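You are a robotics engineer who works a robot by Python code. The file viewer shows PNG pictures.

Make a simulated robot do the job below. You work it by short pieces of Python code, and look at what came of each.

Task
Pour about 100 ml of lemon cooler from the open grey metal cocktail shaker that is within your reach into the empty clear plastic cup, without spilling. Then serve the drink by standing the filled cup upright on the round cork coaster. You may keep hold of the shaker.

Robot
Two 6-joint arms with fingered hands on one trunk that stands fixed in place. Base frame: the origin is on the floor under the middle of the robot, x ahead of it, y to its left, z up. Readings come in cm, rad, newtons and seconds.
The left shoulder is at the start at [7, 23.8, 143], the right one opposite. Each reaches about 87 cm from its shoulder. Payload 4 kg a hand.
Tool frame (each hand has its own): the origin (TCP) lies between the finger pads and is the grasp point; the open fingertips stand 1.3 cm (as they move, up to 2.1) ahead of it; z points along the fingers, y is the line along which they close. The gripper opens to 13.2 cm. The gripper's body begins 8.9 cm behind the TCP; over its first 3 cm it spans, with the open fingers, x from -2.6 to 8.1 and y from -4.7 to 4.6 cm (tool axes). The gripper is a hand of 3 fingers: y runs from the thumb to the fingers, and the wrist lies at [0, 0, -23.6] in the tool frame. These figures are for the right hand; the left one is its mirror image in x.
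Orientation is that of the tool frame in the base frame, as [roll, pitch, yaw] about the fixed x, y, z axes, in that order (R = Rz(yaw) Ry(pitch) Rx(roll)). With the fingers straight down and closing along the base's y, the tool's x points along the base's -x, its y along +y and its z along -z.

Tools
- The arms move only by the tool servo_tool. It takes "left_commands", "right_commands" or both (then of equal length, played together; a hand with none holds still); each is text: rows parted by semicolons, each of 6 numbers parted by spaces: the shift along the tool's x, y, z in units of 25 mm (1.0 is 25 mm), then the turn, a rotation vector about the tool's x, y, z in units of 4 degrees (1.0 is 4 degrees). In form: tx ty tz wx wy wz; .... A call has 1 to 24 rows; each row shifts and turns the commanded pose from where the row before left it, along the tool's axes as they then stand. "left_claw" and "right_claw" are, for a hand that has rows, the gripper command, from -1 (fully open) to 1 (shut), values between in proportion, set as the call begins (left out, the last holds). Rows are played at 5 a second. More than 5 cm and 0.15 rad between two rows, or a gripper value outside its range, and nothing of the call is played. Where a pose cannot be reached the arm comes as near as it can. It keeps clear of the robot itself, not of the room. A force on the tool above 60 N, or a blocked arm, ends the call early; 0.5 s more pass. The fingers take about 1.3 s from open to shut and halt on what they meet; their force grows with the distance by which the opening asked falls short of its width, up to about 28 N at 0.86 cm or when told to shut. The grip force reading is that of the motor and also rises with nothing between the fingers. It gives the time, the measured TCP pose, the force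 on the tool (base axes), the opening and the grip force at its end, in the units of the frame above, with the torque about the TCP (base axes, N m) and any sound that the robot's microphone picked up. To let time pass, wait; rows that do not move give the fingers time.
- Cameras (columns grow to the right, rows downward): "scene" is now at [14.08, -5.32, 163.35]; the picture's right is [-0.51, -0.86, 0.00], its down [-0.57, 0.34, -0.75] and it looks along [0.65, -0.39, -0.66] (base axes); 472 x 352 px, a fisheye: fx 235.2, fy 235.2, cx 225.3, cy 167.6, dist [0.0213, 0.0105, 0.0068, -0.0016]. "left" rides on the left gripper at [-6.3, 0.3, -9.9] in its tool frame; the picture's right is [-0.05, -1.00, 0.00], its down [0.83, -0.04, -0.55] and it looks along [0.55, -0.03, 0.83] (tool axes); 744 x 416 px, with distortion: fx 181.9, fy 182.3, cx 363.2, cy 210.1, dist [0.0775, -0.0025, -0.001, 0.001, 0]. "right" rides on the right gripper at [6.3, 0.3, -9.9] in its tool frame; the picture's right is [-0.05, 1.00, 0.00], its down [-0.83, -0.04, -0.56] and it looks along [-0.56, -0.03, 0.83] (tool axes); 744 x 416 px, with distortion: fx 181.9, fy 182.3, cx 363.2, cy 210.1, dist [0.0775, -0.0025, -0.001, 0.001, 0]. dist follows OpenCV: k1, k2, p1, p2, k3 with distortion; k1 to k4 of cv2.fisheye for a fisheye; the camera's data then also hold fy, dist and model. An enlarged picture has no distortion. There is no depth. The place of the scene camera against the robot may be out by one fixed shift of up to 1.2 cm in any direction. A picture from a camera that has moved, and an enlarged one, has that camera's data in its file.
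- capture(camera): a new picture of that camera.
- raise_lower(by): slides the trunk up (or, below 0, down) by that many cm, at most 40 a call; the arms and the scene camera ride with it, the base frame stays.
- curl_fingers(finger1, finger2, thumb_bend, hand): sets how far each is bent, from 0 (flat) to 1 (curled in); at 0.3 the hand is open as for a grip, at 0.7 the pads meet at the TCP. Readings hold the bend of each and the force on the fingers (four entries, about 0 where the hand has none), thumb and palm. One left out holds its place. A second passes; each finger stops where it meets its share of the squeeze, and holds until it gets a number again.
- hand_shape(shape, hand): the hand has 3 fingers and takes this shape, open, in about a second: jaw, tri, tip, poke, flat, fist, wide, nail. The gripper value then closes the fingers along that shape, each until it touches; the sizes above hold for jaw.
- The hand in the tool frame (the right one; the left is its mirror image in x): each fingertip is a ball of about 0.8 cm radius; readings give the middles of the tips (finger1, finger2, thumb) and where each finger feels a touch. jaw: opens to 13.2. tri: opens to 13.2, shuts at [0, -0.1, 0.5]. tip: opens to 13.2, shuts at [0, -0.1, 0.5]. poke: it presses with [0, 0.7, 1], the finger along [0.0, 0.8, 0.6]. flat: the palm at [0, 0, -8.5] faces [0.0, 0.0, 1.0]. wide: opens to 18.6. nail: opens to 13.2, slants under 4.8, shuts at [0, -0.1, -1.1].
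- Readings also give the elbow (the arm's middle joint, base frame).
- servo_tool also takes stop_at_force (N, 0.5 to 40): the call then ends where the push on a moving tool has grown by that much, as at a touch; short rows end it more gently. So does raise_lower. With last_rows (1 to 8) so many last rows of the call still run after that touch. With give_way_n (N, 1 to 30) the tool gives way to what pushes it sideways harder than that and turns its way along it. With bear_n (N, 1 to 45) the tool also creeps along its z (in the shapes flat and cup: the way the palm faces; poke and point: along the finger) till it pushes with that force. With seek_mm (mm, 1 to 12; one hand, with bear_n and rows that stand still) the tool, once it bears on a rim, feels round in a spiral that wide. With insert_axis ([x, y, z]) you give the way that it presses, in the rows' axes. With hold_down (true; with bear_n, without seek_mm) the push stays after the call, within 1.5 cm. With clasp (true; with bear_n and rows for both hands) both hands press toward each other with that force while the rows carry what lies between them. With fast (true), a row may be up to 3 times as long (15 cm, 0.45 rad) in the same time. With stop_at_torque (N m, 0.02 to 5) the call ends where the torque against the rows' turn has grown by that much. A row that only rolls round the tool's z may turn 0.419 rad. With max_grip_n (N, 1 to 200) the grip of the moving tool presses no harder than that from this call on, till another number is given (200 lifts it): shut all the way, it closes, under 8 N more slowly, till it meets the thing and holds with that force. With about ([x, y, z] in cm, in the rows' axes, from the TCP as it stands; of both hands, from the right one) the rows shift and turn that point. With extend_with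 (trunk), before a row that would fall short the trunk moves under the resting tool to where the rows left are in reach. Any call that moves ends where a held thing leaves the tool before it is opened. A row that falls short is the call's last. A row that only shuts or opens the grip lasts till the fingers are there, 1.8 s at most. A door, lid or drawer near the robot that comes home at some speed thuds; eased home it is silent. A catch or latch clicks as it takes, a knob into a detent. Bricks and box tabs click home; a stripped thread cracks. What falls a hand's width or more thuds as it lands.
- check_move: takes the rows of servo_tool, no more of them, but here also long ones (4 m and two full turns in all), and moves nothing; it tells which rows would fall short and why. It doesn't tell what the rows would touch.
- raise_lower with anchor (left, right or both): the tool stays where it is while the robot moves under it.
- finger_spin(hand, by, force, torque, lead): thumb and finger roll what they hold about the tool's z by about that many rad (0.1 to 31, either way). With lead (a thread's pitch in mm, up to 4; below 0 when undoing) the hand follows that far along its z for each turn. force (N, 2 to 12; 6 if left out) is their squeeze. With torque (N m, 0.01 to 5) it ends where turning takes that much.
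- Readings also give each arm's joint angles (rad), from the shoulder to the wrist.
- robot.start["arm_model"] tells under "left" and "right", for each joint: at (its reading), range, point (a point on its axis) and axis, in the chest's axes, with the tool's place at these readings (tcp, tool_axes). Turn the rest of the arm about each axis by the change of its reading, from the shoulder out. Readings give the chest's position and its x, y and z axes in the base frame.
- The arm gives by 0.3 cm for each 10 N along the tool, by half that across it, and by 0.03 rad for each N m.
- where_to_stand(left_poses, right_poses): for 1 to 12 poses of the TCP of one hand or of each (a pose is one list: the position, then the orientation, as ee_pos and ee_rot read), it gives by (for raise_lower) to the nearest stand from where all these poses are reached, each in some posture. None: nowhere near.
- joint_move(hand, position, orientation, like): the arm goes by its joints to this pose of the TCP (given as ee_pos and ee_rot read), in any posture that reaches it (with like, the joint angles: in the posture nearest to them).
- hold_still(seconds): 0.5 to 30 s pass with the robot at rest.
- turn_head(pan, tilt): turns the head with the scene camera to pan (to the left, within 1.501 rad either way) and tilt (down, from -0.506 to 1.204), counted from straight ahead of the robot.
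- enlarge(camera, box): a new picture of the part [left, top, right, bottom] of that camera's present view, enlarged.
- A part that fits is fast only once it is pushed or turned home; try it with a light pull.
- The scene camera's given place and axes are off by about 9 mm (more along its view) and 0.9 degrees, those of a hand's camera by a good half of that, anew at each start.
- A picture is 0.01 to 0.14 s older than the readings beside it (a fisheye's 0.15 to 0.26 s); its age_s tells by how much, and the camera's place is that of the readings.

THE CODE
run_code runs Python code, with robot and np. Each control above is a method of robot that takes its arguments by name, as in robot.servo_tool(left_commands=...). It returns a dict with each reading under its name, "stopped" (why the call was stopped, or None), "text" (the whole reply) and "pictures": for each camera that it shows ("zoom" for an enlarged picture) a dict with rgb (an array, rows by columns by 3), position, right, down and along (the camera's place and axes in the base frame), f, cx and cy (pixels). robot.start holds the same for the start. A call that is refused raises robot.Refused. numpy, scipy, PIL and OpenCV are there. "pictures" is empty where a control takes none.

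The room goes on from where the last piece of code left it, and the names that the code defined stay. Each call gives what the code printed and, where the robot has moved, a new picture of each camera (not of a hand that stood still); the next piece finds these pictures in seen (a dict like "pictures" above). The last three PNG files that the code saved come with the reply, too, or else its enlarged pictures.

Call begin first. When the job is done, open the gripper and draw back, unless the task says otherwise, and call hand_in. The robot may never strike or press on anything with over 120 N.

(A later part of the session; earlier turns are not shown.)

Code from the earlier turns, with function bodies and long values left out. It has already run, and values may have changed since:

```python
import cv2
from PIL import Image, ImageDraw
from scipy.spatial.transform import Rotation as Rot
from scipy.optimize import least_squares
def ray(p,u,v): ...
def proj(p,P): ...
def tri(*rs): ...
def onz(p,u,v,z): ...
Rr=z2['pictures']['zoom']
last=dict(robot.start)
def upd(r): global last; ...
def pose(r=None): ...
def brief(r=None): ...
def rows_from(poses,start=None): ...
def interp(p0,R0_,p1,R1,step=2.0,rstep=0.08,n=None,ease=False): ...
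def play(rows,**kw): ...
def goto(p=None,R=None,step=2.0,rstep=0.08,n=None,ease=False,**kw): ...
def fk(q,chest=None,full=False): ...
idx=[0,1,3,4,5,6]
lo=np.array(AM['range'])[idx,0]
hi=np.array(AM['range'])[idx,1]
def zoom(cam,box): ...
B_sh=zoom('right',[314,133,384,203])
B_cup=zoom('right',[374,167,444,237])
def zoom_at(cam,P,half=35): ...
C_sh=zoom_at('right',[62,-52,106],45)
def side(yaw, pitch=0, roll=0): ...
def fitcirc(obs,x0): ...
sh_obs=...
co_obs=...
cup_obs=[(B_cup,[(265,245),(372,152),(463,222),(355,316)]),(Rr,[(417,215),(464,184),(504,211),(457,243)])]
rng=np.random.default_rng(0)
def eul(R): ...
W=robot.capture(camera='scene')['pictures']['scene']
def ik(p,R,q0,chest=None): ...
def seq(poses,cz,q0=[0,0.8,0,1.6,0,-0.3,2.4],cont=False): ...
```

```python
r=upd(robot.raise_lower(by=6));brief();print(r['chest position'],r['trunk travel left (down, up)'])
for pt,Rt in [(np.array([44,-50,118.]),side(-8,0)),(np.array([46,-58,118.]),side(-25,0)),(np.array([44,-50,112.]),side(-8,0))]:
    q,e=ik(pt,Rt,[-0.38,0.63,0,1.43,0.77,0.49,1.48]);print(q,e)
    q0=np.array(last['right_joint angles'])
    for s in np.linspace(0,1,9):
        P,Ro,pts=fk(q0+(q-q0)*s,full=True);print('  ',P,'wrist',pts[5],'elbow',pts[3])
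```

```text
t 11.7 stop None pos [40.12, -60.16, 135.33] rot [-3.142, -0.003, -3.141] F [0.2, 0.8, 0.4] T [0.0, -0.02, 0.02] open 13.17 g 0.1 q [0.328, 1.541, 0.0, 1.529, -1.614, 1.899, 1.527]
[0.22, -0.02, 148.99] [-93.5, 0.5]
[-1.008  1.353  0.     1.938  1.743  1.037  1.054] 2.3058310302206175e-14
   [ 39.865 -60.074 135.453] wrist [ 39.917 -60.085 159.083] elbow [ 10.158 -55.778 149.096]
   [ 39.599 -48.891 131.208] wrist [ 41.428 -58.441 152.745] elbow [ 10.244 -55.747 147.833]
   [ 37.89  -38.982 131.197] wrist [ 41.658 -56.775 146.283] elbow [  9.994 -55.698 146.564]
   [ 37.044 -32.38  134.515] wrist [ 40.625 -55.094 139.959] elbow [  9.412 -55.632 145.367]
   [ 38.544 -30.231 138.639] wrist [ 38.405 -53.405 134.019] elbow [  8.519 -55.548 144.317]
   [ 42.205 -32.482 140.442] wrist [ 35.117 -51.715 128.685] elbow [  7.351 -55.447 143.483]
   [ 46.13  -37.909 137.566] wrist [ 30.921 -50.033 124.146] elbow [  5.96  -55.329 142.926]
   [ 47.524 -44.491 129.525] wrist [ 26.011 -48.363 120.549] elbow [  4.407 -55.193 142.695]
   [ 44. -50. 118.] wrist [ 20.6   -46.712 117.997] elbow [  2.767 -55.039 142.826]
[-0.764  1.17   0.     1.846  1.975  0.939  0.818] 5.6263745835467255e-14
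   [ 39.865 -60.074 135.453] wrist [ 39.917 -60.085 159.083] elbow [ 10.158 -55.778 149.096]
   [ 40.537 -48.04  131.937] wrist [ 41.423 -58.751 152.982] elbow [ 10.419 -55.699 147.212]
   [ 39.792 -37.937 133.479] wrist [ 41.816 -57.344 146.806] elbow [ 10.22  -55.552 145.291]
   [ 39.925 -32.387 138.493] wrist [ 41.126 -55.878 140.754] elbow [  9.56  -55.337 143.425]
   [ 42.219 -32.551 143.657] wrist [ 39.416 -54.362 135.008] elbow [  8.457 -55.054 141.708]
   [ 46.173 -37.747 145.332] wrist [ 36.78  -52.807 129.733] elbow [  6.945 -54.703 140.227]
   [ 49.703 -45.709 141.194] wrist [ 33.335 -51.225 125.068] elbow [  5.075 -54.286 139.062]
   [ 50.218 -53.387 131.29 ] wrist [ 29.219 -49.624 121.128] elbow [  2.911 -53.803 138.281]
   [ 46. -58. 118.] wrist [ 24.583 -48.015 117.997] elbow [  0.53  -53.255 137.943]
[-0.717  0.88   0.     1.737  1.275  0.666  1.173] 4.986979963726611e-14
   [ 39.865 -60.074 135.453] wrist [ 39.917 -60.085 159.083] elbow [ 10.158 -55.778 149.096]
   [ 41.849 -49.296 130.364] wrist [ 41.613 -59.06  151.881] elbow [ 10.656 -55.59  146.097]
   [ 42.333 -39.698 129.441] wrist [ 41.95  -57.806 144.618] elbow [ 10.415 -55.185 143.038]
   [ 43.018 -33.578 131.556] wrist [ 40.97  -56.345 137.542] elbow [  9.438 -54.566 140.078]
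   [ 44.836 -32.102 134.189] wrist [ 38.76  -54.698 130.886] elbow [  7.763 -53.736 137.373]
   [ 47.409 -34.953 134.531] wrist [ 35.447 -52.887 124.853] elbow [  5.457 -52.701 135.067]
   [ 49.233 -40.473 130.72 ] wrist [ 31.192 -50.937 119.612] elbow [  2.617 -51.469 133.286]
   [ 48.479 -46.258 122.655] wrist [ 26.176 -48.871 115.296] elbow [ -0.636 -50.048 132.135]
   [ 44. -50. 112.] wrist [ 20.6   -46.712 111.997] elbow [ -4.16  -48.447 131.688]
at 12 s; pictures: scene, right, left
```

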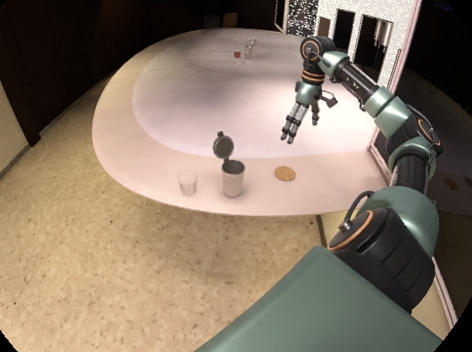

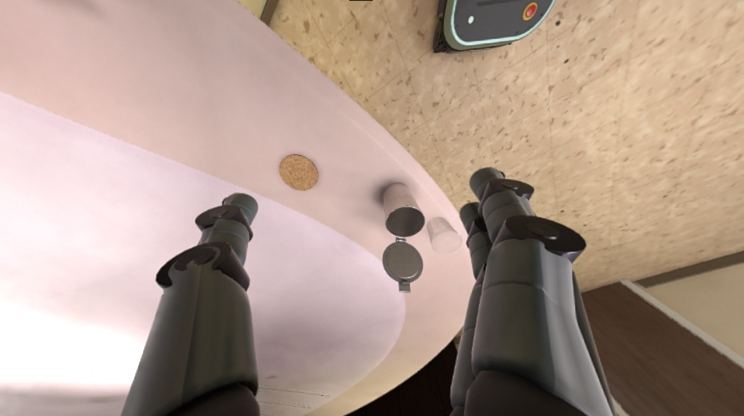

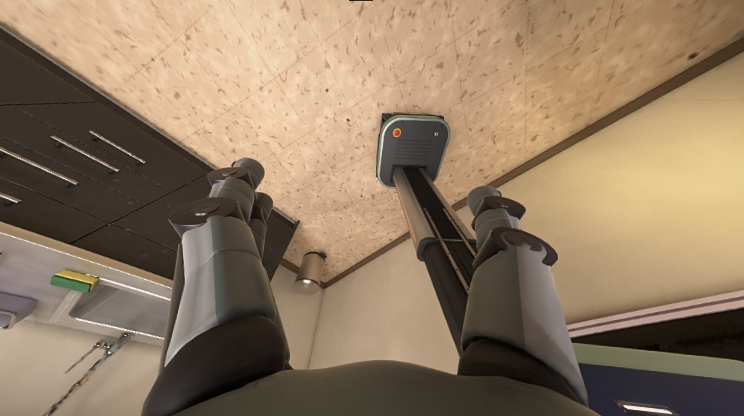

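```python
L=seen['left']
for u,v in [(744,58),(600,137),(515,186),(400,247),(325,290)]: print(onz(L,u,v,0))
for u,v in [(265,24),(283,0)]: print(onz(seen['right'],u,v,0))
```

```text
[  48.431 -167.938    0.   ]
[  10.129 -131.167    0.   ]
[-27.921 -97.026   0.   ]
[-105.062  -14.622    0.   ]
[-188.175   71.838    0.   ]
[   6.375 -111.937    0.   ]
[ -1.457 -99.451   0.   ]
at 12 s; pictures: none, as the robot has not moved
```

```python
r=upd(robot.joint_move(hand='right',position=[43,-49.3,113],orientation=eul(side(-8,0)),like=[-0.72,0.88,0,1.74,1.275,0.666,1.173]));brief()
```

```text
solution.py:74: UserWarning: Gimbal lock detected. Setting third angle to zero since it is not possible to uniquely determine all angles.
t 17.6 stop None pos [43.05, -49.4, 112.96] rot [1.987, -1.569, 1.014] F [0.4, 0.1, 0.0] T [0.01, -0.03, 0.01] open 13.18 g 0.1 q [-0.796, 0.941, 0.0, 1.81, 1.374, 0.73, 1.103]
at 18 s; pictures: scene, right
```

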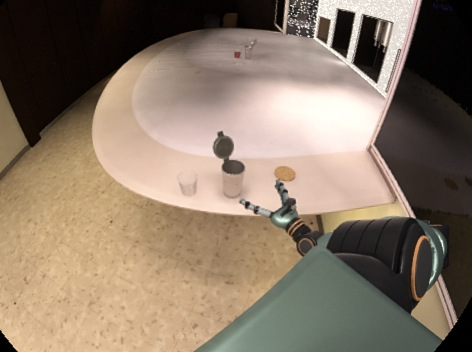

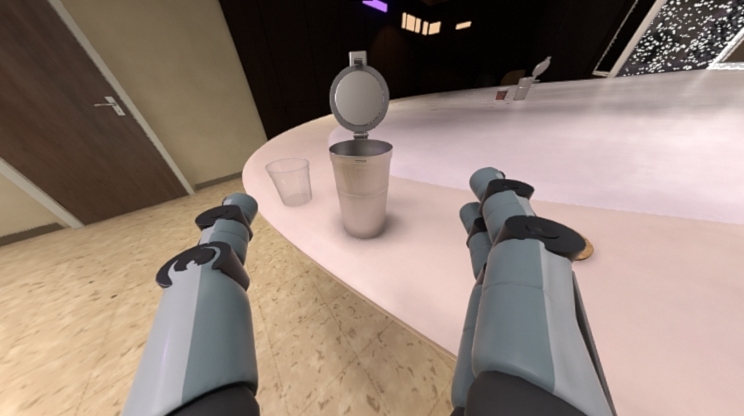

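```python
D_full=seen['right']
D_sh=zoom('right',[305,132,415,242])
D_cup=zoom('right',[256,148,326,218])
D_lid=zoom('right',[305,42,415,152])
print({k:v for k,v in D_sh.items() if k!='rgb'})
```

```text
{'position': array([ 33.09, -48.1 , 119.26]), 'right': array([-0.14 , -0.989, -0.049]), 'down': array([-0.545,  0.119, -0.83 ]), 'along': array([ 0.827, -0.089, -0.555]), 'f': 699.0, 'cx': 384.0, 'cy': 294.9, 'age_s': 0.052}
at 18 s; pictures: 027_zoom.png, 028_zoom.png, 029_zoom.png
```

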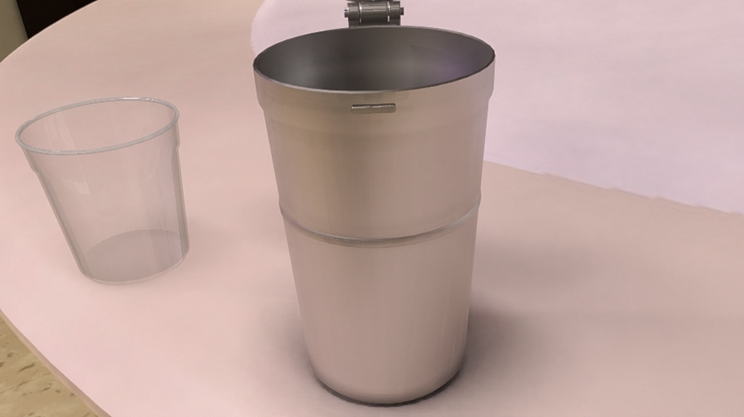

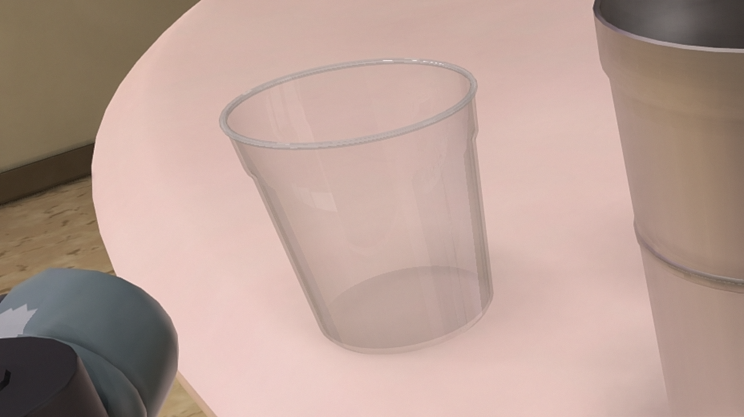

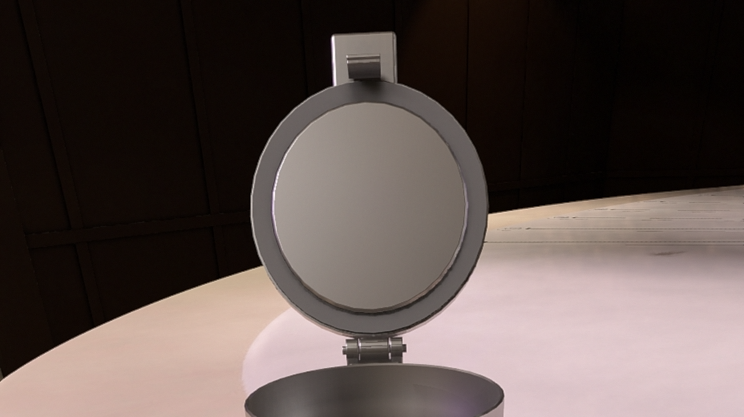

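```python
import warnings;warnings.filterwarnings('ignore')
r=goto([45,-35,109],side(-3,0))
r=goto([55,-33,107],side(-10,0))
E_full=robot.capture(camera='right')['pictures']['right']
E_cup=zoom_at('right',[71.4,-38.1,102.8],38)
```

```text
t 20.0 stop None pos [45.02, -34.89, 109.16] rot [-0.272, -1.569, -2.921] F [-0.6, 0.5, -0.7] T [-0.02, 0.03, -0.04] open 13.18 g 0.0 q [-0.597, 0.38, 0.0, 1.833, 0.752, 0.386, 1.18]
t 21.8 stop None pos [55.02, -33.0, 107.02] rot [-1.428, -1.569, -1.887] F [-0.6, 0.0, -0.4] T [0.04, -0.01, 0.04] open 13.18 g 0.1 q [-0.26, 0.152, 0.0, 1.585, 0.777, 0.304, 0.969]
at 22 s; pictures: scene, right, 034_zoom.png
```

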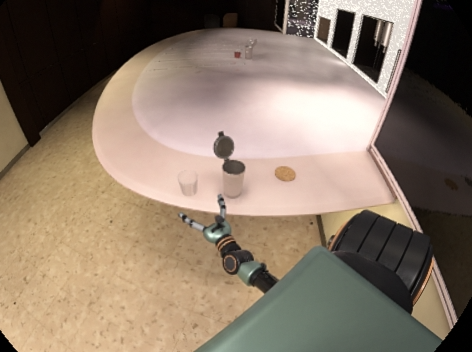

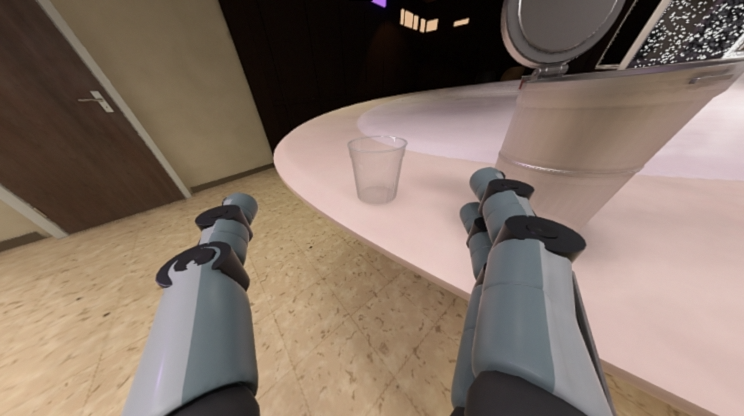

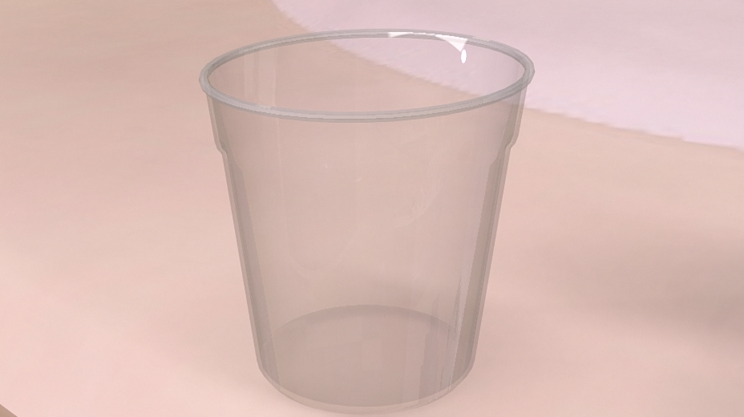

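```python
def corr(p,c):
    M=np.stack([p['right'],p['down'],p['along']],1).astype(float)
    U,_,Vt=np.linalg.svd(M);M=U@Vt
    M2=M@Rot.from_rotvec(c[3:6]).as_matrix()
    q=dict(p);q['position']=np.array(p['position'])+M@c[:3];q['right'],q['down'],q['along']=M2.T
    return q
TH=np.linspace(0,2*np.pi,361)
def circ(x,y,z,r): return np.stack([x+r*np.cos(TH),y+r*np.sin(TH),z+0*TH],1)
def cdist(uv,pts):
    out=[]
    a=uv[:-1];d=uv[1:]-a;cen=uv.mean(0)
    for p in np.array(pts,float):
        t=np.clip(((p-a)*d).sum(1)/(d*d).sum(1),0,1);cl=a+t[:,None]*d
        e=np.linalg.norm(cl-p,axis=1);i=e.argmin()
        s=np.sign((p-cl[i])@np.array([d[i,1],-d[i,0]]))
        out.append(e[i]*s)
    return out
sh_obs2=sh_obs+[(D_sh,[(253,66),(496,55),(375,26),(375,93),(300,87),(450,82),(310,34),(440,30)])]
shb_obs=[(D_sh,[(320,381),(350,400),(385,406),(425,398),(455,376)]),(C_sh,[(283,95),(300,50),(355,20),(400,29)]),(B_sh,[(345,38),(385,24),(430,35)])]
cup_obs2=cup_obs+[(D_cup,[(219,121),(478,82),(400,58),(310,68),(310,149),(400,136)]),(E_cup,[(199,81),(535,68),(370,30),(370,122),(270,39),(470,38),(270,115),(470,108)])]
cupb_obs=[(D_cup,[(330,341),(380,354),(440,343),(483,317)]),(E_cup,[(270,385),(310,406),(365,413),(420,405),(460,384)]),(B_cup,[(285,110),(335,88),(380,103)])]
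def bund(x,verbose=False):
    c=x[:6];sx,sy,sz,sr,sb,cx,cy,cz,cr,cb,ox,oy,orr,tz=x[6:20];hg=x[20:23];ct=x[23:26]
    res=[]
    for nm,obs,C in [('sh',sh_obs2,circ(sx,sy,sz,sr)),('shb',shb_obs,circ(sx,sy,tz+0.1,sb)),('cup',cup_obs2,circ(cx,cy,cz,cr)),('cupb',cupb_obs,circ(cx,cy,tz+0.05,cb)),('co',co_obs,circ(ox,oy,tz+0.45,orr))]:
        for p,pts in obs:
            e=np.array(cdist(proj(corr(p,c),C),pts))*1000/p['f'];res+=list(e)
            if verbose: print(nm,e.round(1))
    for P,obs in [(hg,[(B_sh,(361,377)),(C_sh,(420,356)),(Rr,(307,215)),(D_sh,(374,12))]),(ct,[(B_sh,(377,96)),(Rr,(314,118)),(D_sh,(374,108))])]:
        for p,uv in obs: res+=list((proj(corr(p,c),P)[0]-uv)*1000/p['f'])
    res+=list(c[:3]/0.4*2)+list(c[3:]/0.007*2)
    return np.array(res)
x0=np.r_[np.zeros(6),59.2,-51.5,112.6,4.4,3.3,71.4,-38.1,106.7,4.2,3,51.9,-77.6,5,98.6,64,-52.2,113,54.8,-51,112]
s=least_squares(bund,x0,x_scale=np.r_[np.ones(3),.02*np.ones(3),np.ones(20)]);X=s.x
bund(X,True);print('cam',X[:6]);print('shaker',X[6:11],'cup',X[11:16],'coaster',X[16:19],'table',X[19],'hinge',X[20:23],'catch',X[23:26])
```

```text
sh [ 0.9  0.2  0.3 -0.3  0.5 -0.8 -2.9 -0.3]
sh [ 0.5 -3.   1.3 -1.7  1.3  1.8  0.5]
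sh [-1.8  1.2  1.8 -0.7]
sh [-0.7 -0.1 -0.1 -0.3  2.5  0.8  0.3  1.9]
shb [-0.2 -0.5 -1.5 -0.4  1.1]
shb [ 0.3 -0.9 -1.6  0.1]
shb [1.8 0.6 0.7]
cup [ 2.6  2.3 -1.9 -0.7]
cup [-0.9  1.1  1.4  0.9]
cup [-0.2  1.1 -1.5 -2.8 -0.6 -1.5]
cup [ 2.9 -1.1 -1.4 -3.4 -2.4 -0.3 -1.4 -1.2]
cupb [-1.1  0.4  0.8  1. ]
cupb [ 0.4  0.6  0.7  0.3 -1.5]
cupb [ 1.9  0.3 -2.3]
co [-0.7  0.7 -0.4 -0.   1.4 -0.3]
co [ 0.2 -0.6  0.   0.6 -1.2  0.1]
cam [ 0.12  -0.225 -0.116 -0.002  0.005 -0.012]
shaker [ 59.045 -51.231 112.556   4.393   3.608] cup [ 70.877 -37.758 106.881   4.199   3.076] coaster [ 51.993 -77.548   4.983] table 98.54091862313537 hinge [ 63.812 -51.849 113.015] catch [ 54.66  -50.664 112.08 ]
at 22 s; pictures: none, as the robot has not moved
```

```python
CE=X[:6];SH=X[6:8].copy();CUP=X[11:13].copy();TZ=X[19];CO=X[16:18].copy()
def sil(p,u,v,c):
    o,d=ray(p,u,v);t=((c-o[:2])@d[:2])/(d[:2]@d[:2]);P=o+t*d
    return round(P[2]-TZ,2),round(float(np.hypot(*(P[:2]-c))),2)
Ec=corr(E_cup,CE)
g=cv2.GaussianBlur(E_cup['rgb'].astype(np.float32).mean(2),(0,0),0.8)
for v in range(105,365,20):
    gx=np.gradient(g[v]);ul0=int(207+(v-105)*0.2);ur0=int(525-(v-105)*0.2)
    ul=ul0-10+np.argmin(gx[ul0-10:ul0+12]);ur=ur0-12+np.argmax(gx[ur0-12:ur0+10])
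    print(v,ul,ur,sil(Ec,ul,v,CUP),sil(Ec,ur,v,CUP))
Dc=corr(D_sh,CE)
for u,v in [(258,100),(493,90),(265,115),(489,105),(279,200),(482,190),(286,230),(477,220),(298,300),(469,300),(306,350),(466,345)]: print(sil(Dc,u,v,SH))
Bc=corr(B_sh,CE)
pts=[(293,160),(315,205),(350,229),(390,237),(430,227),(465,197)]
def f(x): return cdist(proj(Bc,circ(*SH,TZ+x[0],x[1])),pts)
s=least_squares(f,[6,3.8]);print('liquid',s.x,s.fun)
im=Image.fromarray(E_cup['rgb']).crop((180,180,560,417)).resize((1520,948),Image.BICUBIC)
a=np.array(im).astype(float);a=np.clip((a-150)*3.2+20,0,255).astype(np.uint8);Image.fromarray(a).save('c.png')
```

```text
105 208 523 (np.float64(7.71), 3.95) (np.float64(7.54), 4.0)
125 211 520 (np.float64(7.2), 3.92) (np.float64(7.04), 3.97)
145 215 513 (np.float64(6.68), 3.86) (np.float64(6.52), 3.84)
165 223 507 (np.float64(6.13), 3.69) (np.float64(6.0), 3.73)
185 227 504 (np.float64(5.59), 3.62) (np.float64(5.46), 3.69)
205 230 501 (np.float64(5.03), 3.58) (np.float64(4.92), 3.66)
225 234 497 (np.float64(4.45), 3.52) (np.float64(4.36), 3.6)
245 237 494 (np.float64(3.87), 3.48) (np.float64(3.78), 3.56)
265 240 490 (np.float64(3.27), 3.43) (np.float64(3.19), 3.49)
285 244 487 (np.float64(2.66), 3.36) (np.float64(2.59), 3.45)
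305 247 484 (np.float64(2.03), 3.32) (np.float64(1.98), 3.41)
325 250 480 (np.float64(1.38), 3.27) (np.float64(1.34), 3.34)
345 254 477 (np.float64(0.72), 3.19) (np.float64(0.69), 3.3)
(np.float64(12.77), 4.4)
(np.float64(12.76), 4.35)
(np.float64(12.18), 4.22)
(np.float64(12.19), 4.23)
(np.float64(8.66), 4.12)
(np.float64(8.71), 4.12)
(np.float64(7.27), 4.0)
(np.float64(7.34), 3.97)
(np.float64(3.74), 3.87)
(np.float64(3.32), 3.77)
(np.float64(0.91), 3.8)
(np.float64(0.78), 3.71)
liquid [4.901 3.694] [ 0.474 -0.718  0.143  0.106  0.375 -0.387]
at 22 s; pictures: c.png
```

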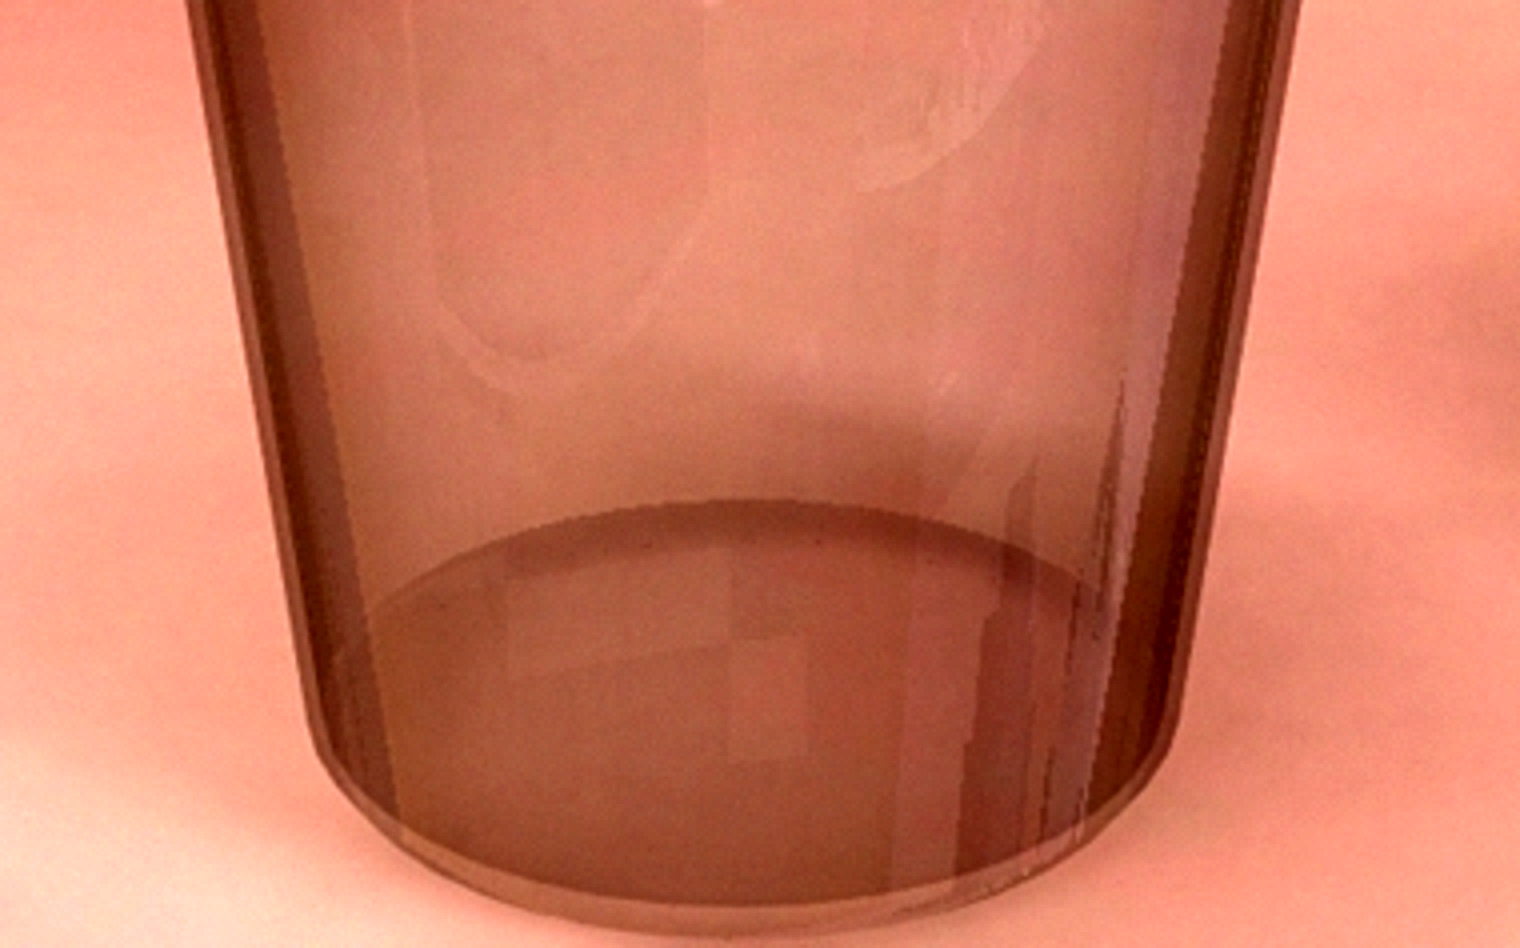

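```python
def vol_tilt(th,r0=3.55,k=0.043,H=14.0,b=0.25):
    hs=np.linspace(b,H,400);r=r0+k*hs;R_=r0+k*H
    d=R_-(H-hs)/np.tan(np.radians(th))  # liquid where x>d
    a=np.clip(d/r,-1,1);A=r*r*(np.arccos(a)-a*np.sqrt(1-a*a))
    return float(A.sum()*(hs[1]-hs[0]))
print([(t,round(vol_tilt(t))) for t in range(58,86,2)])
def cupvol(h,b=0.25):
    hs=np.linspace(b,h,200);return float((np.pi*(3.08+0.088*hs)**2).mean()*(h-b))
print([(h,round(cupvol(h))) for h in (1,2,2.5,3,3.3,3.5,4)], 'shaker',np.pi*3.66**2*4.7)
GH=6.5;GD=-1.2
LIP=np.array([14.0-GH,-4.4,GD])
def pourpose(yaw,th,back=1.4,up=2.2,pit=0):
    R=side(yaw,pit,-th);left=np.array([-np.sin(np.radians(yaw)),np.cos(np.radians(yaw))])
    lip=np.r_[CUP-back*left,106.88+up]
    return lip-R@LIP,R
for yaw in (-25,-15,-7.4,0,10):
    print('yaw',yaw)
    seq([('lift',[60.2,-51.4,110],side(-7.4))]+[('p%d'%t,*pourpose(yaw,t,*bu)) for t,bu in [(0,(6,11)),(30,(4,7.5)),(55,(2,4)),(68,(1.4,2.6)),(80,(1.4,2.2))]],149,q0=[0,0.5,0,1.1,0.3,0.4,1.8],cont=True)
```

```text
[(58, 319), (60, 295), (62, 268), (64, 241), (66, 213), (68, 186), (70, 160), (72, 135), (74, 110), (76, 88), (78, 66), (80, 47), (82, 30), (84, 15)]
[(1, 23), (2, 56), (2.5, 72), (3, 90), (3.3, 100), (3.5, 108), (4, 126)] shaker 197.79253718700895
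yaw -25
   lift     [-0.061  0.584  1.257  0.458  0.323  1.724] err 0.0 elbow [  8.368 -41.413 122.207] 
   p0       [0.206 0.295 1.138 1.297 0.372 0.602] err 0.0 elbow [ 16.221 -33.056 119.67 ] 
   p30      [0.198 0.316 1.129 1.27  0.371 0.13 ] err 0.0 elbow [ 15.928 -33.708 119.794] 
   p55      [ 0.206  0.299  1.13   1.279  0.373 -0.334] err 0.0 elbow [ 16.197 -33.177 119.701] 
   p68      [ 0.206  0.29   1.154  1.332  0.37  -0.627] err 0.0 elbow [ 16.23  -32.898 119.623] 
   p80      [ 0.198  0.291  1.211  1.461  0.364 -0.973] err 0.0 elbow [ 15.974 -32.934 119.555] 
yaw -15
   lift     [-0.061  0.584  1.257  0.458  0.323  1.724] err 0.0 elbow [  8.368 -41.413 122.207] 
   p0       [0.253 0.367 1.033 0.647 0.259 1.301] err 0.0 elbow [ 17.393 -35.258 120.867] 
   p30      [0.256 0.386 1.006 0.578 0.273 0.864] err 0.0 elbow [ 17.432 -35.801 121.11 ] 
   p55      [0.256 0.37  1.021 0.619 0.266 0.372] err 0.0 elbow [ 17.456 -35.349 120.928] 
   p68      [0.248 0.364 1.056 0.698 0.247 0.059] err 0.0 elbow [ 17.271 -35.147 120.777] 
   p80      [ 0.232  0.368  1.124  0.874  0.212 -0.325] err 0.0 elbow [ 16.807 -35.283 120.668] 
yaw -7.4
   lift     [-0.061  0.584  1.257  0.458  0.323  1.724] err 0.0 elbow [  8.368 -41.413 122.207] 
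   p0       [ 0.323  0.408  0.902 -0.023  0.321  1.979] err 0.0 elbow [ 19.196 -36.469 122.139] 
   p30      [ 0.34   0.423  0.854 -0.053  0.354  1.496] err 0.0 elbow [ 19.577 -36.896 122.523] 
   p55      [ 0.33   0.41   0.884 -0.031  0.334  1.028] err 0.0 elbow [ 19.351 -36.532 122.24 ] 
   p68      [ 0.313  0.406  0.932 -0.009  0.3    0.779] err 0.0 elbow [ 18.935 -36.403 121.992] 
   p80      [0.289 0.413 1.013 0.018 0.241 0.553] err 0.0 elbow [ 18.243 -36.61  121.794] 
yaw 0
   lift     [-0.061  0.584  1.257  0.458  0.323  1.724] err 0.0 elbow [  8.368 -41.413 122.207] 
   p0       [ 0.436  0.434  0.706 -0.384  0.495  2.311] err 0.0 elbow [ 22.012 -37.226 123.995] 
   p30      [ 0.478  0.444  0.619 -0.389  0.548  1.785] err 0.0 elbow [ 22.968 -37.517 124.756] 
   p55      [ 0.449  0.435  0.677 -0.383  0.513  1.346] err 0.0 elbow [ 22.322 -37.256 124.2  ] 
   p68      [ 0.417  0.434  0.752 -0.388  0.467  1.135] err 0.0 elbow [ 21.527 -37.208 123.701] 
   p80      [ 0.378  0.443  0.857 -0.418  0.401  0.979] err 0.0 elbow [ 20.47  -37.477 123.266] 
yaw 10
   lift     [-0.061  0.584  1.257  0.458  0.323  1.724] err 0.0 elbow [  8.368 -41.413 122.207] 
   p0       [ 0.744  0.45   0.187 -0.63   0.849  2.38 ] err 0.7 elbow [ 28.744 -37.68  129.866] 
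   p30      [ 0.744  0.462  0.187 -0.637  0.844  1.87 ] err 1.4 elbow [ 28.635 -38.023 129.995] 
   p55      [ 0.742  0.452  0.187 -0.63   0.847  1.422] err 1.0 elbow [ 28.7   -37.74  129.859] 
   p68      [ 0.746  0.447  0.187 -0.63   0.852  1.193] err 0.4 elbow [ 28.825 -37.605 129.903] 
   p80      [ 0.916  0.447 -0.092 -0.646  0.962  0.89 ] err 0.0 elbow [ 31.755 -37.584 133.857] LIM
at 22 s; pictures: none, as the robot has not moved
```

```python
AMr=robot.start['arm_model']['right'];AMl=robot.start['arm_model']['left']
AM=AMl
try:
    q0=np.array(last['left_joint angles']);print(q0,fk(q0)[0])
    for pt,Rt in [(np.array([60,-6,110.]),side(-62,0,180)),(np.array([58,-8,108.]),side(-58,0,180)),(np.array([60,-6,110.]),side(-62,-10,180))]:
        sols=[]
        for k in range(25):
            qq=np.zeros(7);qq[idx]=rng.uniform(lo,hi)
            q,e=ik(pt,Rt,qq);q=(q+np.pi)%(2*np.pi)-np.pi
            if e<.1 and ((q[idx]>lo)&(q[idx]<hi)).all() and not any(np.abs(q-s).max()<.05 for s in sols): sols.append(q)
        for q in sols:
            print(pt,q)
            for s in np.linspace(0,1,5):
                P,Ro,pts=fk(q0+(q-q0)*s,full=True);print('  ',P,'wrist',pts[5],'elbow',pts[3])
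finally: AM=AMr
```

```text
[ 0.187  1.99   0.     2.449 -1.154  1.382 -0.771] [ 31.171  32.811 133.92 ]
[ 60.  -6. 110.] [ 0.293 -0.181  0.     1.054 -1.609  1.006  2.885]
   [ 31.171  32.811 133.92 ] wrist [ 31.172  32.784 157.55 ] elbow [  7.427  53.226 162.294]
   [ 44.947  30.702 134.002] wrist [ 38.412  42.49  153.411] elbow [ 10.68   55.739 145.691]
   [ 55.593  29.201 128.323] wrist [ 44.799  46.973 139.549] elbow [ 14.537  49.111 130.392]
   [ 61.72   18.605 116.944] wrist [ 49.25   38.164 121.453] elbow [ 17.702  35.248 120.805]
   [ 60.  -6. 110.] wrist [ 48.903  14.862 110.005] elbow [ 18.889  18.133 119.631]
[ 60.  -6. 110.] [ 0.292 -0.181  0.     1.054  1.532 -1.006 -0.256]
   [ 31.171  32.811 133.92 ] wrist [ 31.172  32.784 157.55 ] elbow [  7.427  53.226 162.294]
   [ 46.277  20.479 149.937] wrist [ 38.412  42.489 153.411] elbow [ 10.68   55.739 145.69 ]
   [ 64.82   40.85  150.505] wrist [ 44.798  46.972 139.548] elbow [ 14.537  49.111 130.391]
   [ 71.93   34.919 115.67 ] wrist [ 49.248  38.163 121.451] elbow [ 17.7    35.247 120.804]
   [ 60.  -6. 110.] wrist [ 48.9    14.861 110.004] elbow [ 18.886  18.131 119.63 ]
[ 58.  -8. 108.] [ 0.201 -0.243  0.     1.09  -1.612  0.924  2.807]
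   [ 31.171  32.811 133.92 ] wrist [ 31.172  32.784 157.55 ] elbow [  7.427  53.226 162.294]
   [ 44.793  29.901 133.266] wrist [ 38.435  42.194 152.418] elbow [ 10.699  55.673 145.121]
   [ 55.195  27.839 126.884] wrist [ 44.342  45.959 137.48 ] elbow [ 13.83   48.482 129.304]
   [ 60.562  16.888 114.848] wrist [ 47.437  36.133 118.82 ] elbow [ 15.842  33.838 119.646]
   [ 58.  -8. 108.] wrist [ 45.475  12.037 108.005] elbow [ 16.072  16.185 119.071]
[ 58.  -8. 108.] [ 0.201 -0.243  0.     1.09   1.53  -0.924 -0.334]
   [ 31.171  32.811 133.92 ] wrist [ 31.172  32.784 157.55 ] elbow [  7.427  53.226 162.294]
   [ 45.553  19.948 148.837] wrist [ 38.434  42.194 152.418] elbow [ 10.699  55.673 145.12 ]
   [ 64.099  39.16  148.516] wrist [ 44.341  45.958 137.479] elbow [ 13.829  48.482 129.303]
   [ 70.209  32.918 113.393] wrist [ 47.436  36.132 118.818] elbow [ 15.84   33.836 119.645]
   [ 58.  -8. 108.] wrist [ 45.472  12.036 108.004] elbow [ 16.069  16.183 119.071]
[ 60.  -6. 110.] [ 0.376 -0.167  0.     0.793  1.841 -1.094 -0.555]
   [ 31.171  32.811 133.92 ] wrist [ 31.172  32.784 157.55 ] elbow [  7.427  53.226 162.294]
   [ 48.345  22.694 152.329] wrist [ 39.137  44.385 154.095] elbow [ 10.721  55.753 145.878]
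   [ 67.178  47.606 148.782] wrist [ 45.899  50.362 138.884] elbow [ 15.253  49.25  130.895]
   [ 72.209  36.143 110.282] wrist [ 50.513  40.664 118.481] elbow [ 19.397  35.563 121.647]
   [ 60.  -6. 110.] wrist [ 49.068  14.544 105.901] elbow [ 21.314  18.576 120.654]
[ 60.  -6. 110.] [ 0.376 -0.167  0.     0.793 -1.301  1.094  2.586]
   [ 31.171  32.811 133.92 ] wrist [ 31.172  32.784 157.55 ] elbow [  7.427  53.226 162.294]
   [ 45.35   31.603 135.218] wrist [ 39.137  44.386 154.096] elbow [ 10.721  55.753 145.879]
   [ 56.222  31.231 129.625] wrist [ 45.9    50.364 138.884] elbow [ 15.254  49.25  130.896]
   [ 62.55   20.358 117.422] wrist [ 50.515  40.667 118.482] elbow [ 19.4    35.564 121.648]
   [ 60.  -6. 110.] wrist [ 49.071  14.546 105.901] elbow [ 21.318  18.578 120.656]
at 22 s; pictures: none, as the robot has not moved
```

```python
YAW=-7.4;RG=side(YAW);fw=RG[:,2]
PG=np.r_[SH,TZ+GH]-GD*fw
print(PG)
r=goto([45,-34,107.5],side(-8,0))
r=goto(PG-15*fw+[0,0,1.5],RG)
r=upd(robot.joint_move(hand='left',position=[60,-6,110],orientation=eul(side(-62,0,180)),like=[0.293,-0.181,0,1.054,-1.609,1.006,2.885]));brief()
print(r['left_ee_pos'],r['left_joint angles'],r['left_force'])
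```

```text
[ 60.235 -51.386 105.041]
t 23.6 stop None pos [44.95, -33.81, 107.42] rot [2.543, -1.566, 0.459] F [-0.2, -0.4, -0.3] T [0.0, -0.01, 0.02] open 13.18 g 0.0 q [-0.564, 0.248, 0.0, 1.789, 0.752, 0.398, 1.075]
t 26.2 stop None pos [45.26, -49.63, 106.6] rot [-0.815, -1.567, -2.459] F [0.4, 0.4, -1.3] T [-0.01, 0.02, -0.02] open 13.18 g 0.1 q [-0.534, 0.663, 0.0, 1.511, 0.848, 0.588, 1.438]
Traceback (most recent call last):
  File "code20", line 7, in <module>
    r=upd(robot.joint_move(hand='left',position=[60,-6,110],orientation=eul(side(-62,0,180)),like=[0.293,-0.181,0,1.054,-1.609,1.006,2.885]));brief()
          ~~~~~~~~~~~~~~~~^^^^^^^^^^^^^^^^^^^^^^^^^^^^^^^^^^^^^^^^^^^^^^^^^^^^^^^^^^^^^^^^^^^^^^^^^^^^^^^^^^^^^^^^^^^^^^^^^^^^^^^^^^^^^^^^^^
Refused: it found no way there; nothing moved
at 26 s; pictures: scene, right
```

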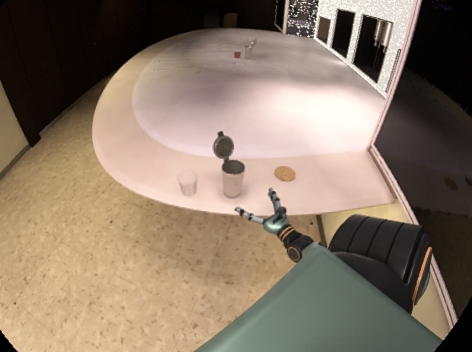

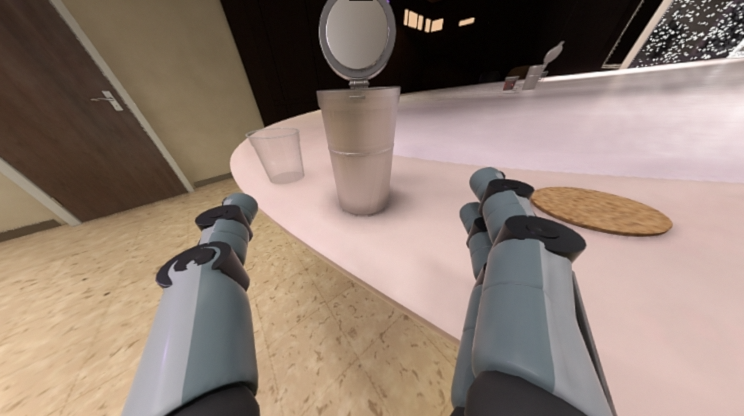

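```python
AM=AMl
try:
    q0=np.array(last['left_joint angles']);q1=np.array([0.293,-0.181,0,1.054,-1.609,1.006,2.885])
    way=[(q0+(q1-q0)*s,*fk(q0+(q1-q0)*s)) for s in (0.6,1.0)]
finally: AM=AMr
for q,P,Ro in way:
    r=upd(robot.joint_move(hand='left',position=[float(x) for x in P],orientation=eul(Ro),like=[float(x) for x in q]))
    print(r['stopped'],r['left_ee_pos'],r['left_joint angles'],r['left_force'])
brief();print(r['chest position'])
```

```text
None [58.8, 26.51, 124.14] [0.239, 0.695, 0.0, 1.625, -1.422, 1.143, 1.422] [0.3, -0.2, 0.2]
Traceback (most recent call last):
  File "code21", line 8, in <module>
    r=upd(robot.joint_move(hand='left',position=[float(x) for x in P],orientation=eul(Ro),like=[float(x) for x in q]))
          ~~~~~~~~~~~~~~~~^^^^^^^^^^^^^^^^^^^^^^^^^^^^^^^^^^^^^^^^^^^^^^^^^^^^^^^^^^^^^^^^^^^^^^^^^^^^^^^^^^^^^^^^^^^
Refused: it found no way there; nothing moved
at 30 s; pictures: scene, left
```

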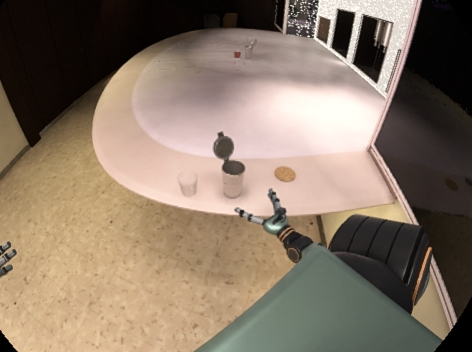

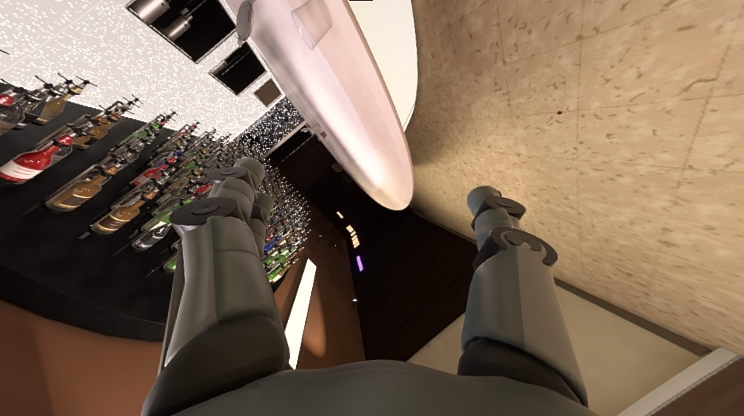

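```python
for P,yw in [([62,1,110],-66),([62,5,110],-68),([62,9,110],-70)]:
    AM=AMl
    try: q,e=ik(np.array(P,float),side(yw,0,180),[0.293,0.05,0,1.054,-1.609,1.006,2.8])
    finally: AM=AMr
    print(q,e)
    try:
        r=upd(robot.joint_move(hand='left',position=P,orientation=eul(side(yw,0,180)),like=[float(x) for x in q]))
        print(r['stopped'],r['left_ee_pos'],r['left_joint angles'],r['left_force']);break
    except robot.Refused as ex: print(ex)
brief();print(last['chest position'])
L0=zoom_at('left',[*CUP,103],35)
```

```text
[ 0.415 -0.023  0.     0.896 -1.474  1.153  2.857] 4.3610474973462876e-14
None [61.91, 0.99, 110.0] [0.408, -0.021, 0.0, 0.908, -1.477, 1.157, 2.861] [0.9, -0.6, 0.5]
t 33.4 stop None pos [45.47, -49.66, 106.37] rot [-1.002, -1.567, -2.269] F [1.5, 0.4, 0.2] T [0.01, -0.01, -0.01] open 13.18 g 0.1 q [-0.531, 0.658, 0.0, 1.504, 0.834, 0.592, 1.449]
[0.3, -0.16, 149.17]
at 33 s; pictures: scene, right, left, 045_zoom.png
```

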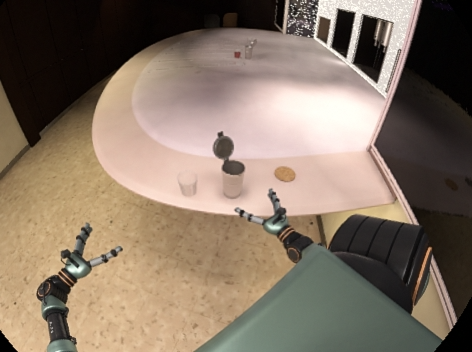

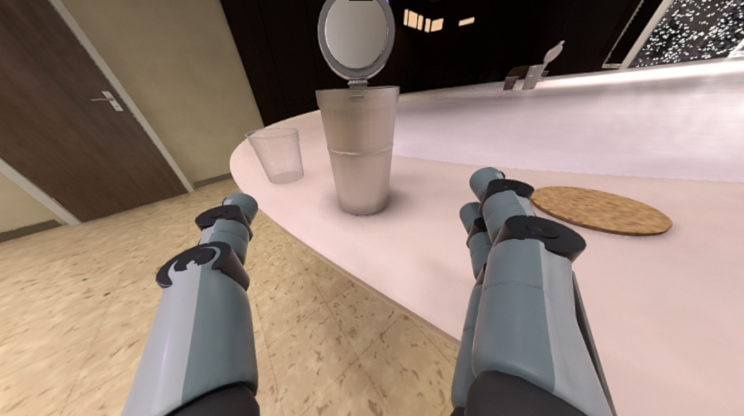

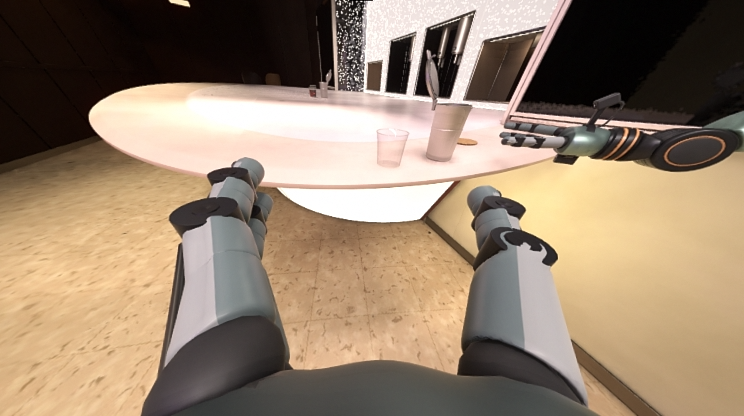

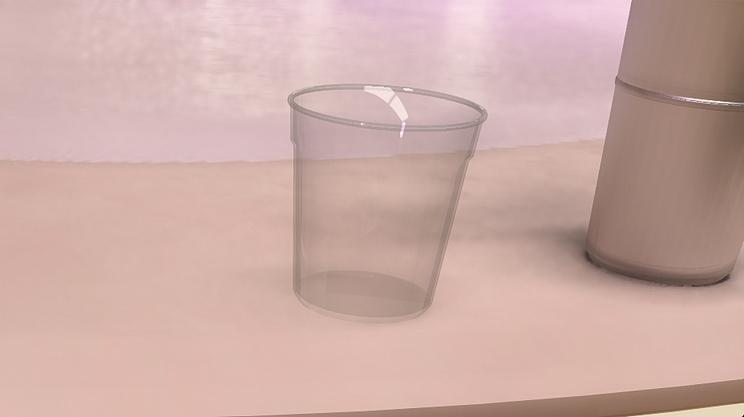

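```python
Z=zoom('left',[480,80,744,200])
for k in range(3):
    r=upd(robot.hold_still(seconds=10));print(r['right_force'],r['right_wrist_torque'])
print(r['text'])
```

```text
[-0.2, 0.1, -0.3] [0.01, 0.01, -0.01]
[0.5, 0.2, 0.4] [-0.02, -0.04, -0.02]
[0.0, -0.3, -0.6] [-0.01, 0.0, -0.03]
time: 63.4
left_ee_pos: [61.91, 1.01, 109.98]
left_ee_rot: [2.28, 1.568, 1.124]
left_force: [-0.6, -0.2, -0.3]
left_mean force: [-0.03, 0.06, 0.0]
left_wrist_torque: [0.01, 0.0, 0.04]
left_opening: 13.2
left_grasp_force: 0.1
left_shape: jaw
left_bend: [0.3, 0.3, 0.3]
left_finger forces: [0.0, 0.0, 0.0, 0.0, 0.0, 0.0]
left_fingertips: [[-1.21, 7.4, 0.56], [1.24, 7.41, 0.53], [-0.01, -7.52, 0.41]]
left_joint angles: [0.408, -0.019, 0.0, 0.908, -1.477, 1.157, 2.861]
left_elbow: [22.57, 22.87, 121.08]
right_ee_pos: [45.48, -49.65, 106.37]
right_ee_rot: [-1.013, -1.568, -2.262]
right_force: [0.0, -0.3, -0.6]
right_mean force: [0.01, -0.01, 0.04]
right_wrist_torque: [-0.01, 0.0, -0.03]
right_opening: 13.18
right_grasp_force: 0.1
right_shape: jaw
right_bend: [0.3, 0.3, 0.3]
right_finger forces: [0.1, 0.1, 0.0, 0.0, 0.0, 0.0]
right_fingertips: [[1.16, 7.39, 0.49], [-1.18, 7.41, 0.41], [0.0, -7.52, 0.48]]
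right_joint angles: [-0.531, 0.658, 0.0, 1.504, 0.834, 0.592, 1.449]
right_elbow: [-3.12, -43.43, 125.8]
trunk travel left (down, up): [-93.5, 0.5]
chest position: [0.31, -0.14, 149.17]
chest axes: [[1.0, 0.0, -0.0017], [0.0, 1.0, 0.0009], [0.0017, -0.0009, 1.0]]
head pan, tilt: [-0.702, 0.723]
at 63 s; pictures: scene, 047_zoom.png
```

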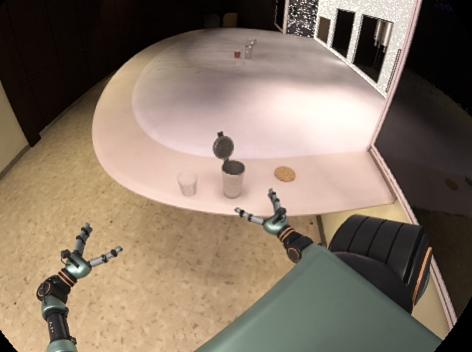

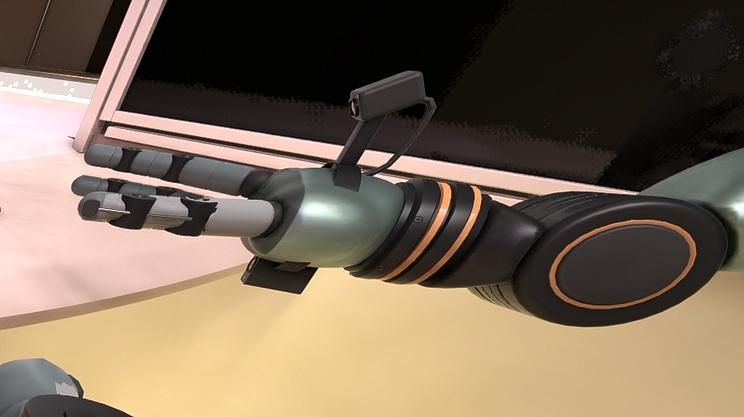

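```python
p,R=pose()
def intool(pic,u,v,yoff=0):
    o,d=ray(pic,u,v);o=R.T@(o-p);d=R.T@d;t=(yoff-o[1])/d[1];return o+t*d
for nm,uv,yo in [('thumbtip',(90,208),-7.5),('camlens',(354,105),0.3),('box front low',(243,281),-1),('box rear low',(300,294),-1),('box rear low',(300,294),-3),('box rear low',(300,294),2),('ring low',(400,283),0),('wrist low',(590,327),-3),('wrist centre',(622,265),-4)]:
    print(nm,intool(Z,*uv,yo))
S2=zoom('scene',[235,185,335,285])
```

```text
thumbtip [ 0.55  -7.5    0.448]
camlens [  7.039   0.3   -10.708]
box front low [ -3.573  -1.    -10.227]
box rear low [ -3.736  -1.    -13.304]
box rear low [ -3.286  -3.    -12.702]
box rear low [ -4.412   2.    -14.208]
ring low [ -2.248   0.    -17.652]
wrist low [ -2.261  -3.    -24.679]
wrist centre [  1.199  -4.    -23.354]
at 63 s; pictures: 052_zoom.png
```

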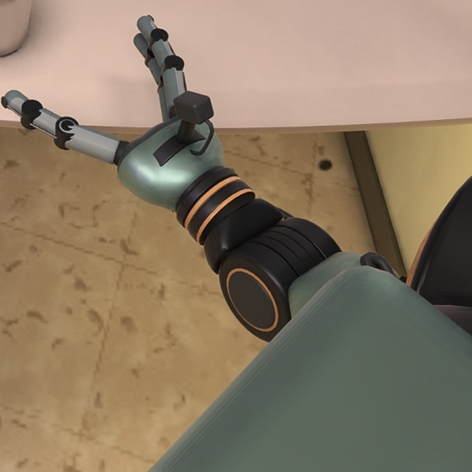

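```python
r=goto(PG-7*fw+[0,0,0.7],RG,step=1.0,stop_at_force=5)
r=goto(PG,RG,step=0.7,stop_at_force=5)
r=goto(PG,RG,n=2)
Z=zoom('left',[410,95,560,185])
p,R=pose();print(R.round(3), 'shaker in tool',R.T@(np.r_[SH,p[2]]-p))
```

```text
t 67.4 stop None pos [53.06, -50.54, 105.85] rot [-1.001, -1.567, -2.272] F [-0.4, -0.4, 0.0] T [-0.01, 0.02, 0.01] open 13.18 g 0.1 q [-0.257, 0.576, 0.0, 1.309, 0.576, 0.476, 1.625]
t 70.8 stop None pos [60.35, -51.28, 105.22] rot [2.257, -1.566, 0.76] F [-0.7, 0.4, -0.4] T [0.0, 0.0, -0.01] open 13.18 g 0.0 q [0.024, 0.503, 0.0, 1.031, 0.215, 0.466, 1.88]
t 71.8 stop None pos [60.23, -51.39, 104.95] rot [0.773, -1.568, 2.239] F [0.4, -0.6, 0.4] T [-0.01, -0.05, 0.02] open 13.18 g 0.0 q [0.03, 0.499, 0.0, 1.016, 0.218, 0.482, 1.876]
[[-0.002 -0.129  0.992]
 [ 0.002 -0.992 -0.129]
 [ 1.     0.002  0.002]] shaker in tool [ 0.002 -0.004 -1.195]
at 72 s; pictures: scene, right, 056_zoom.png
```

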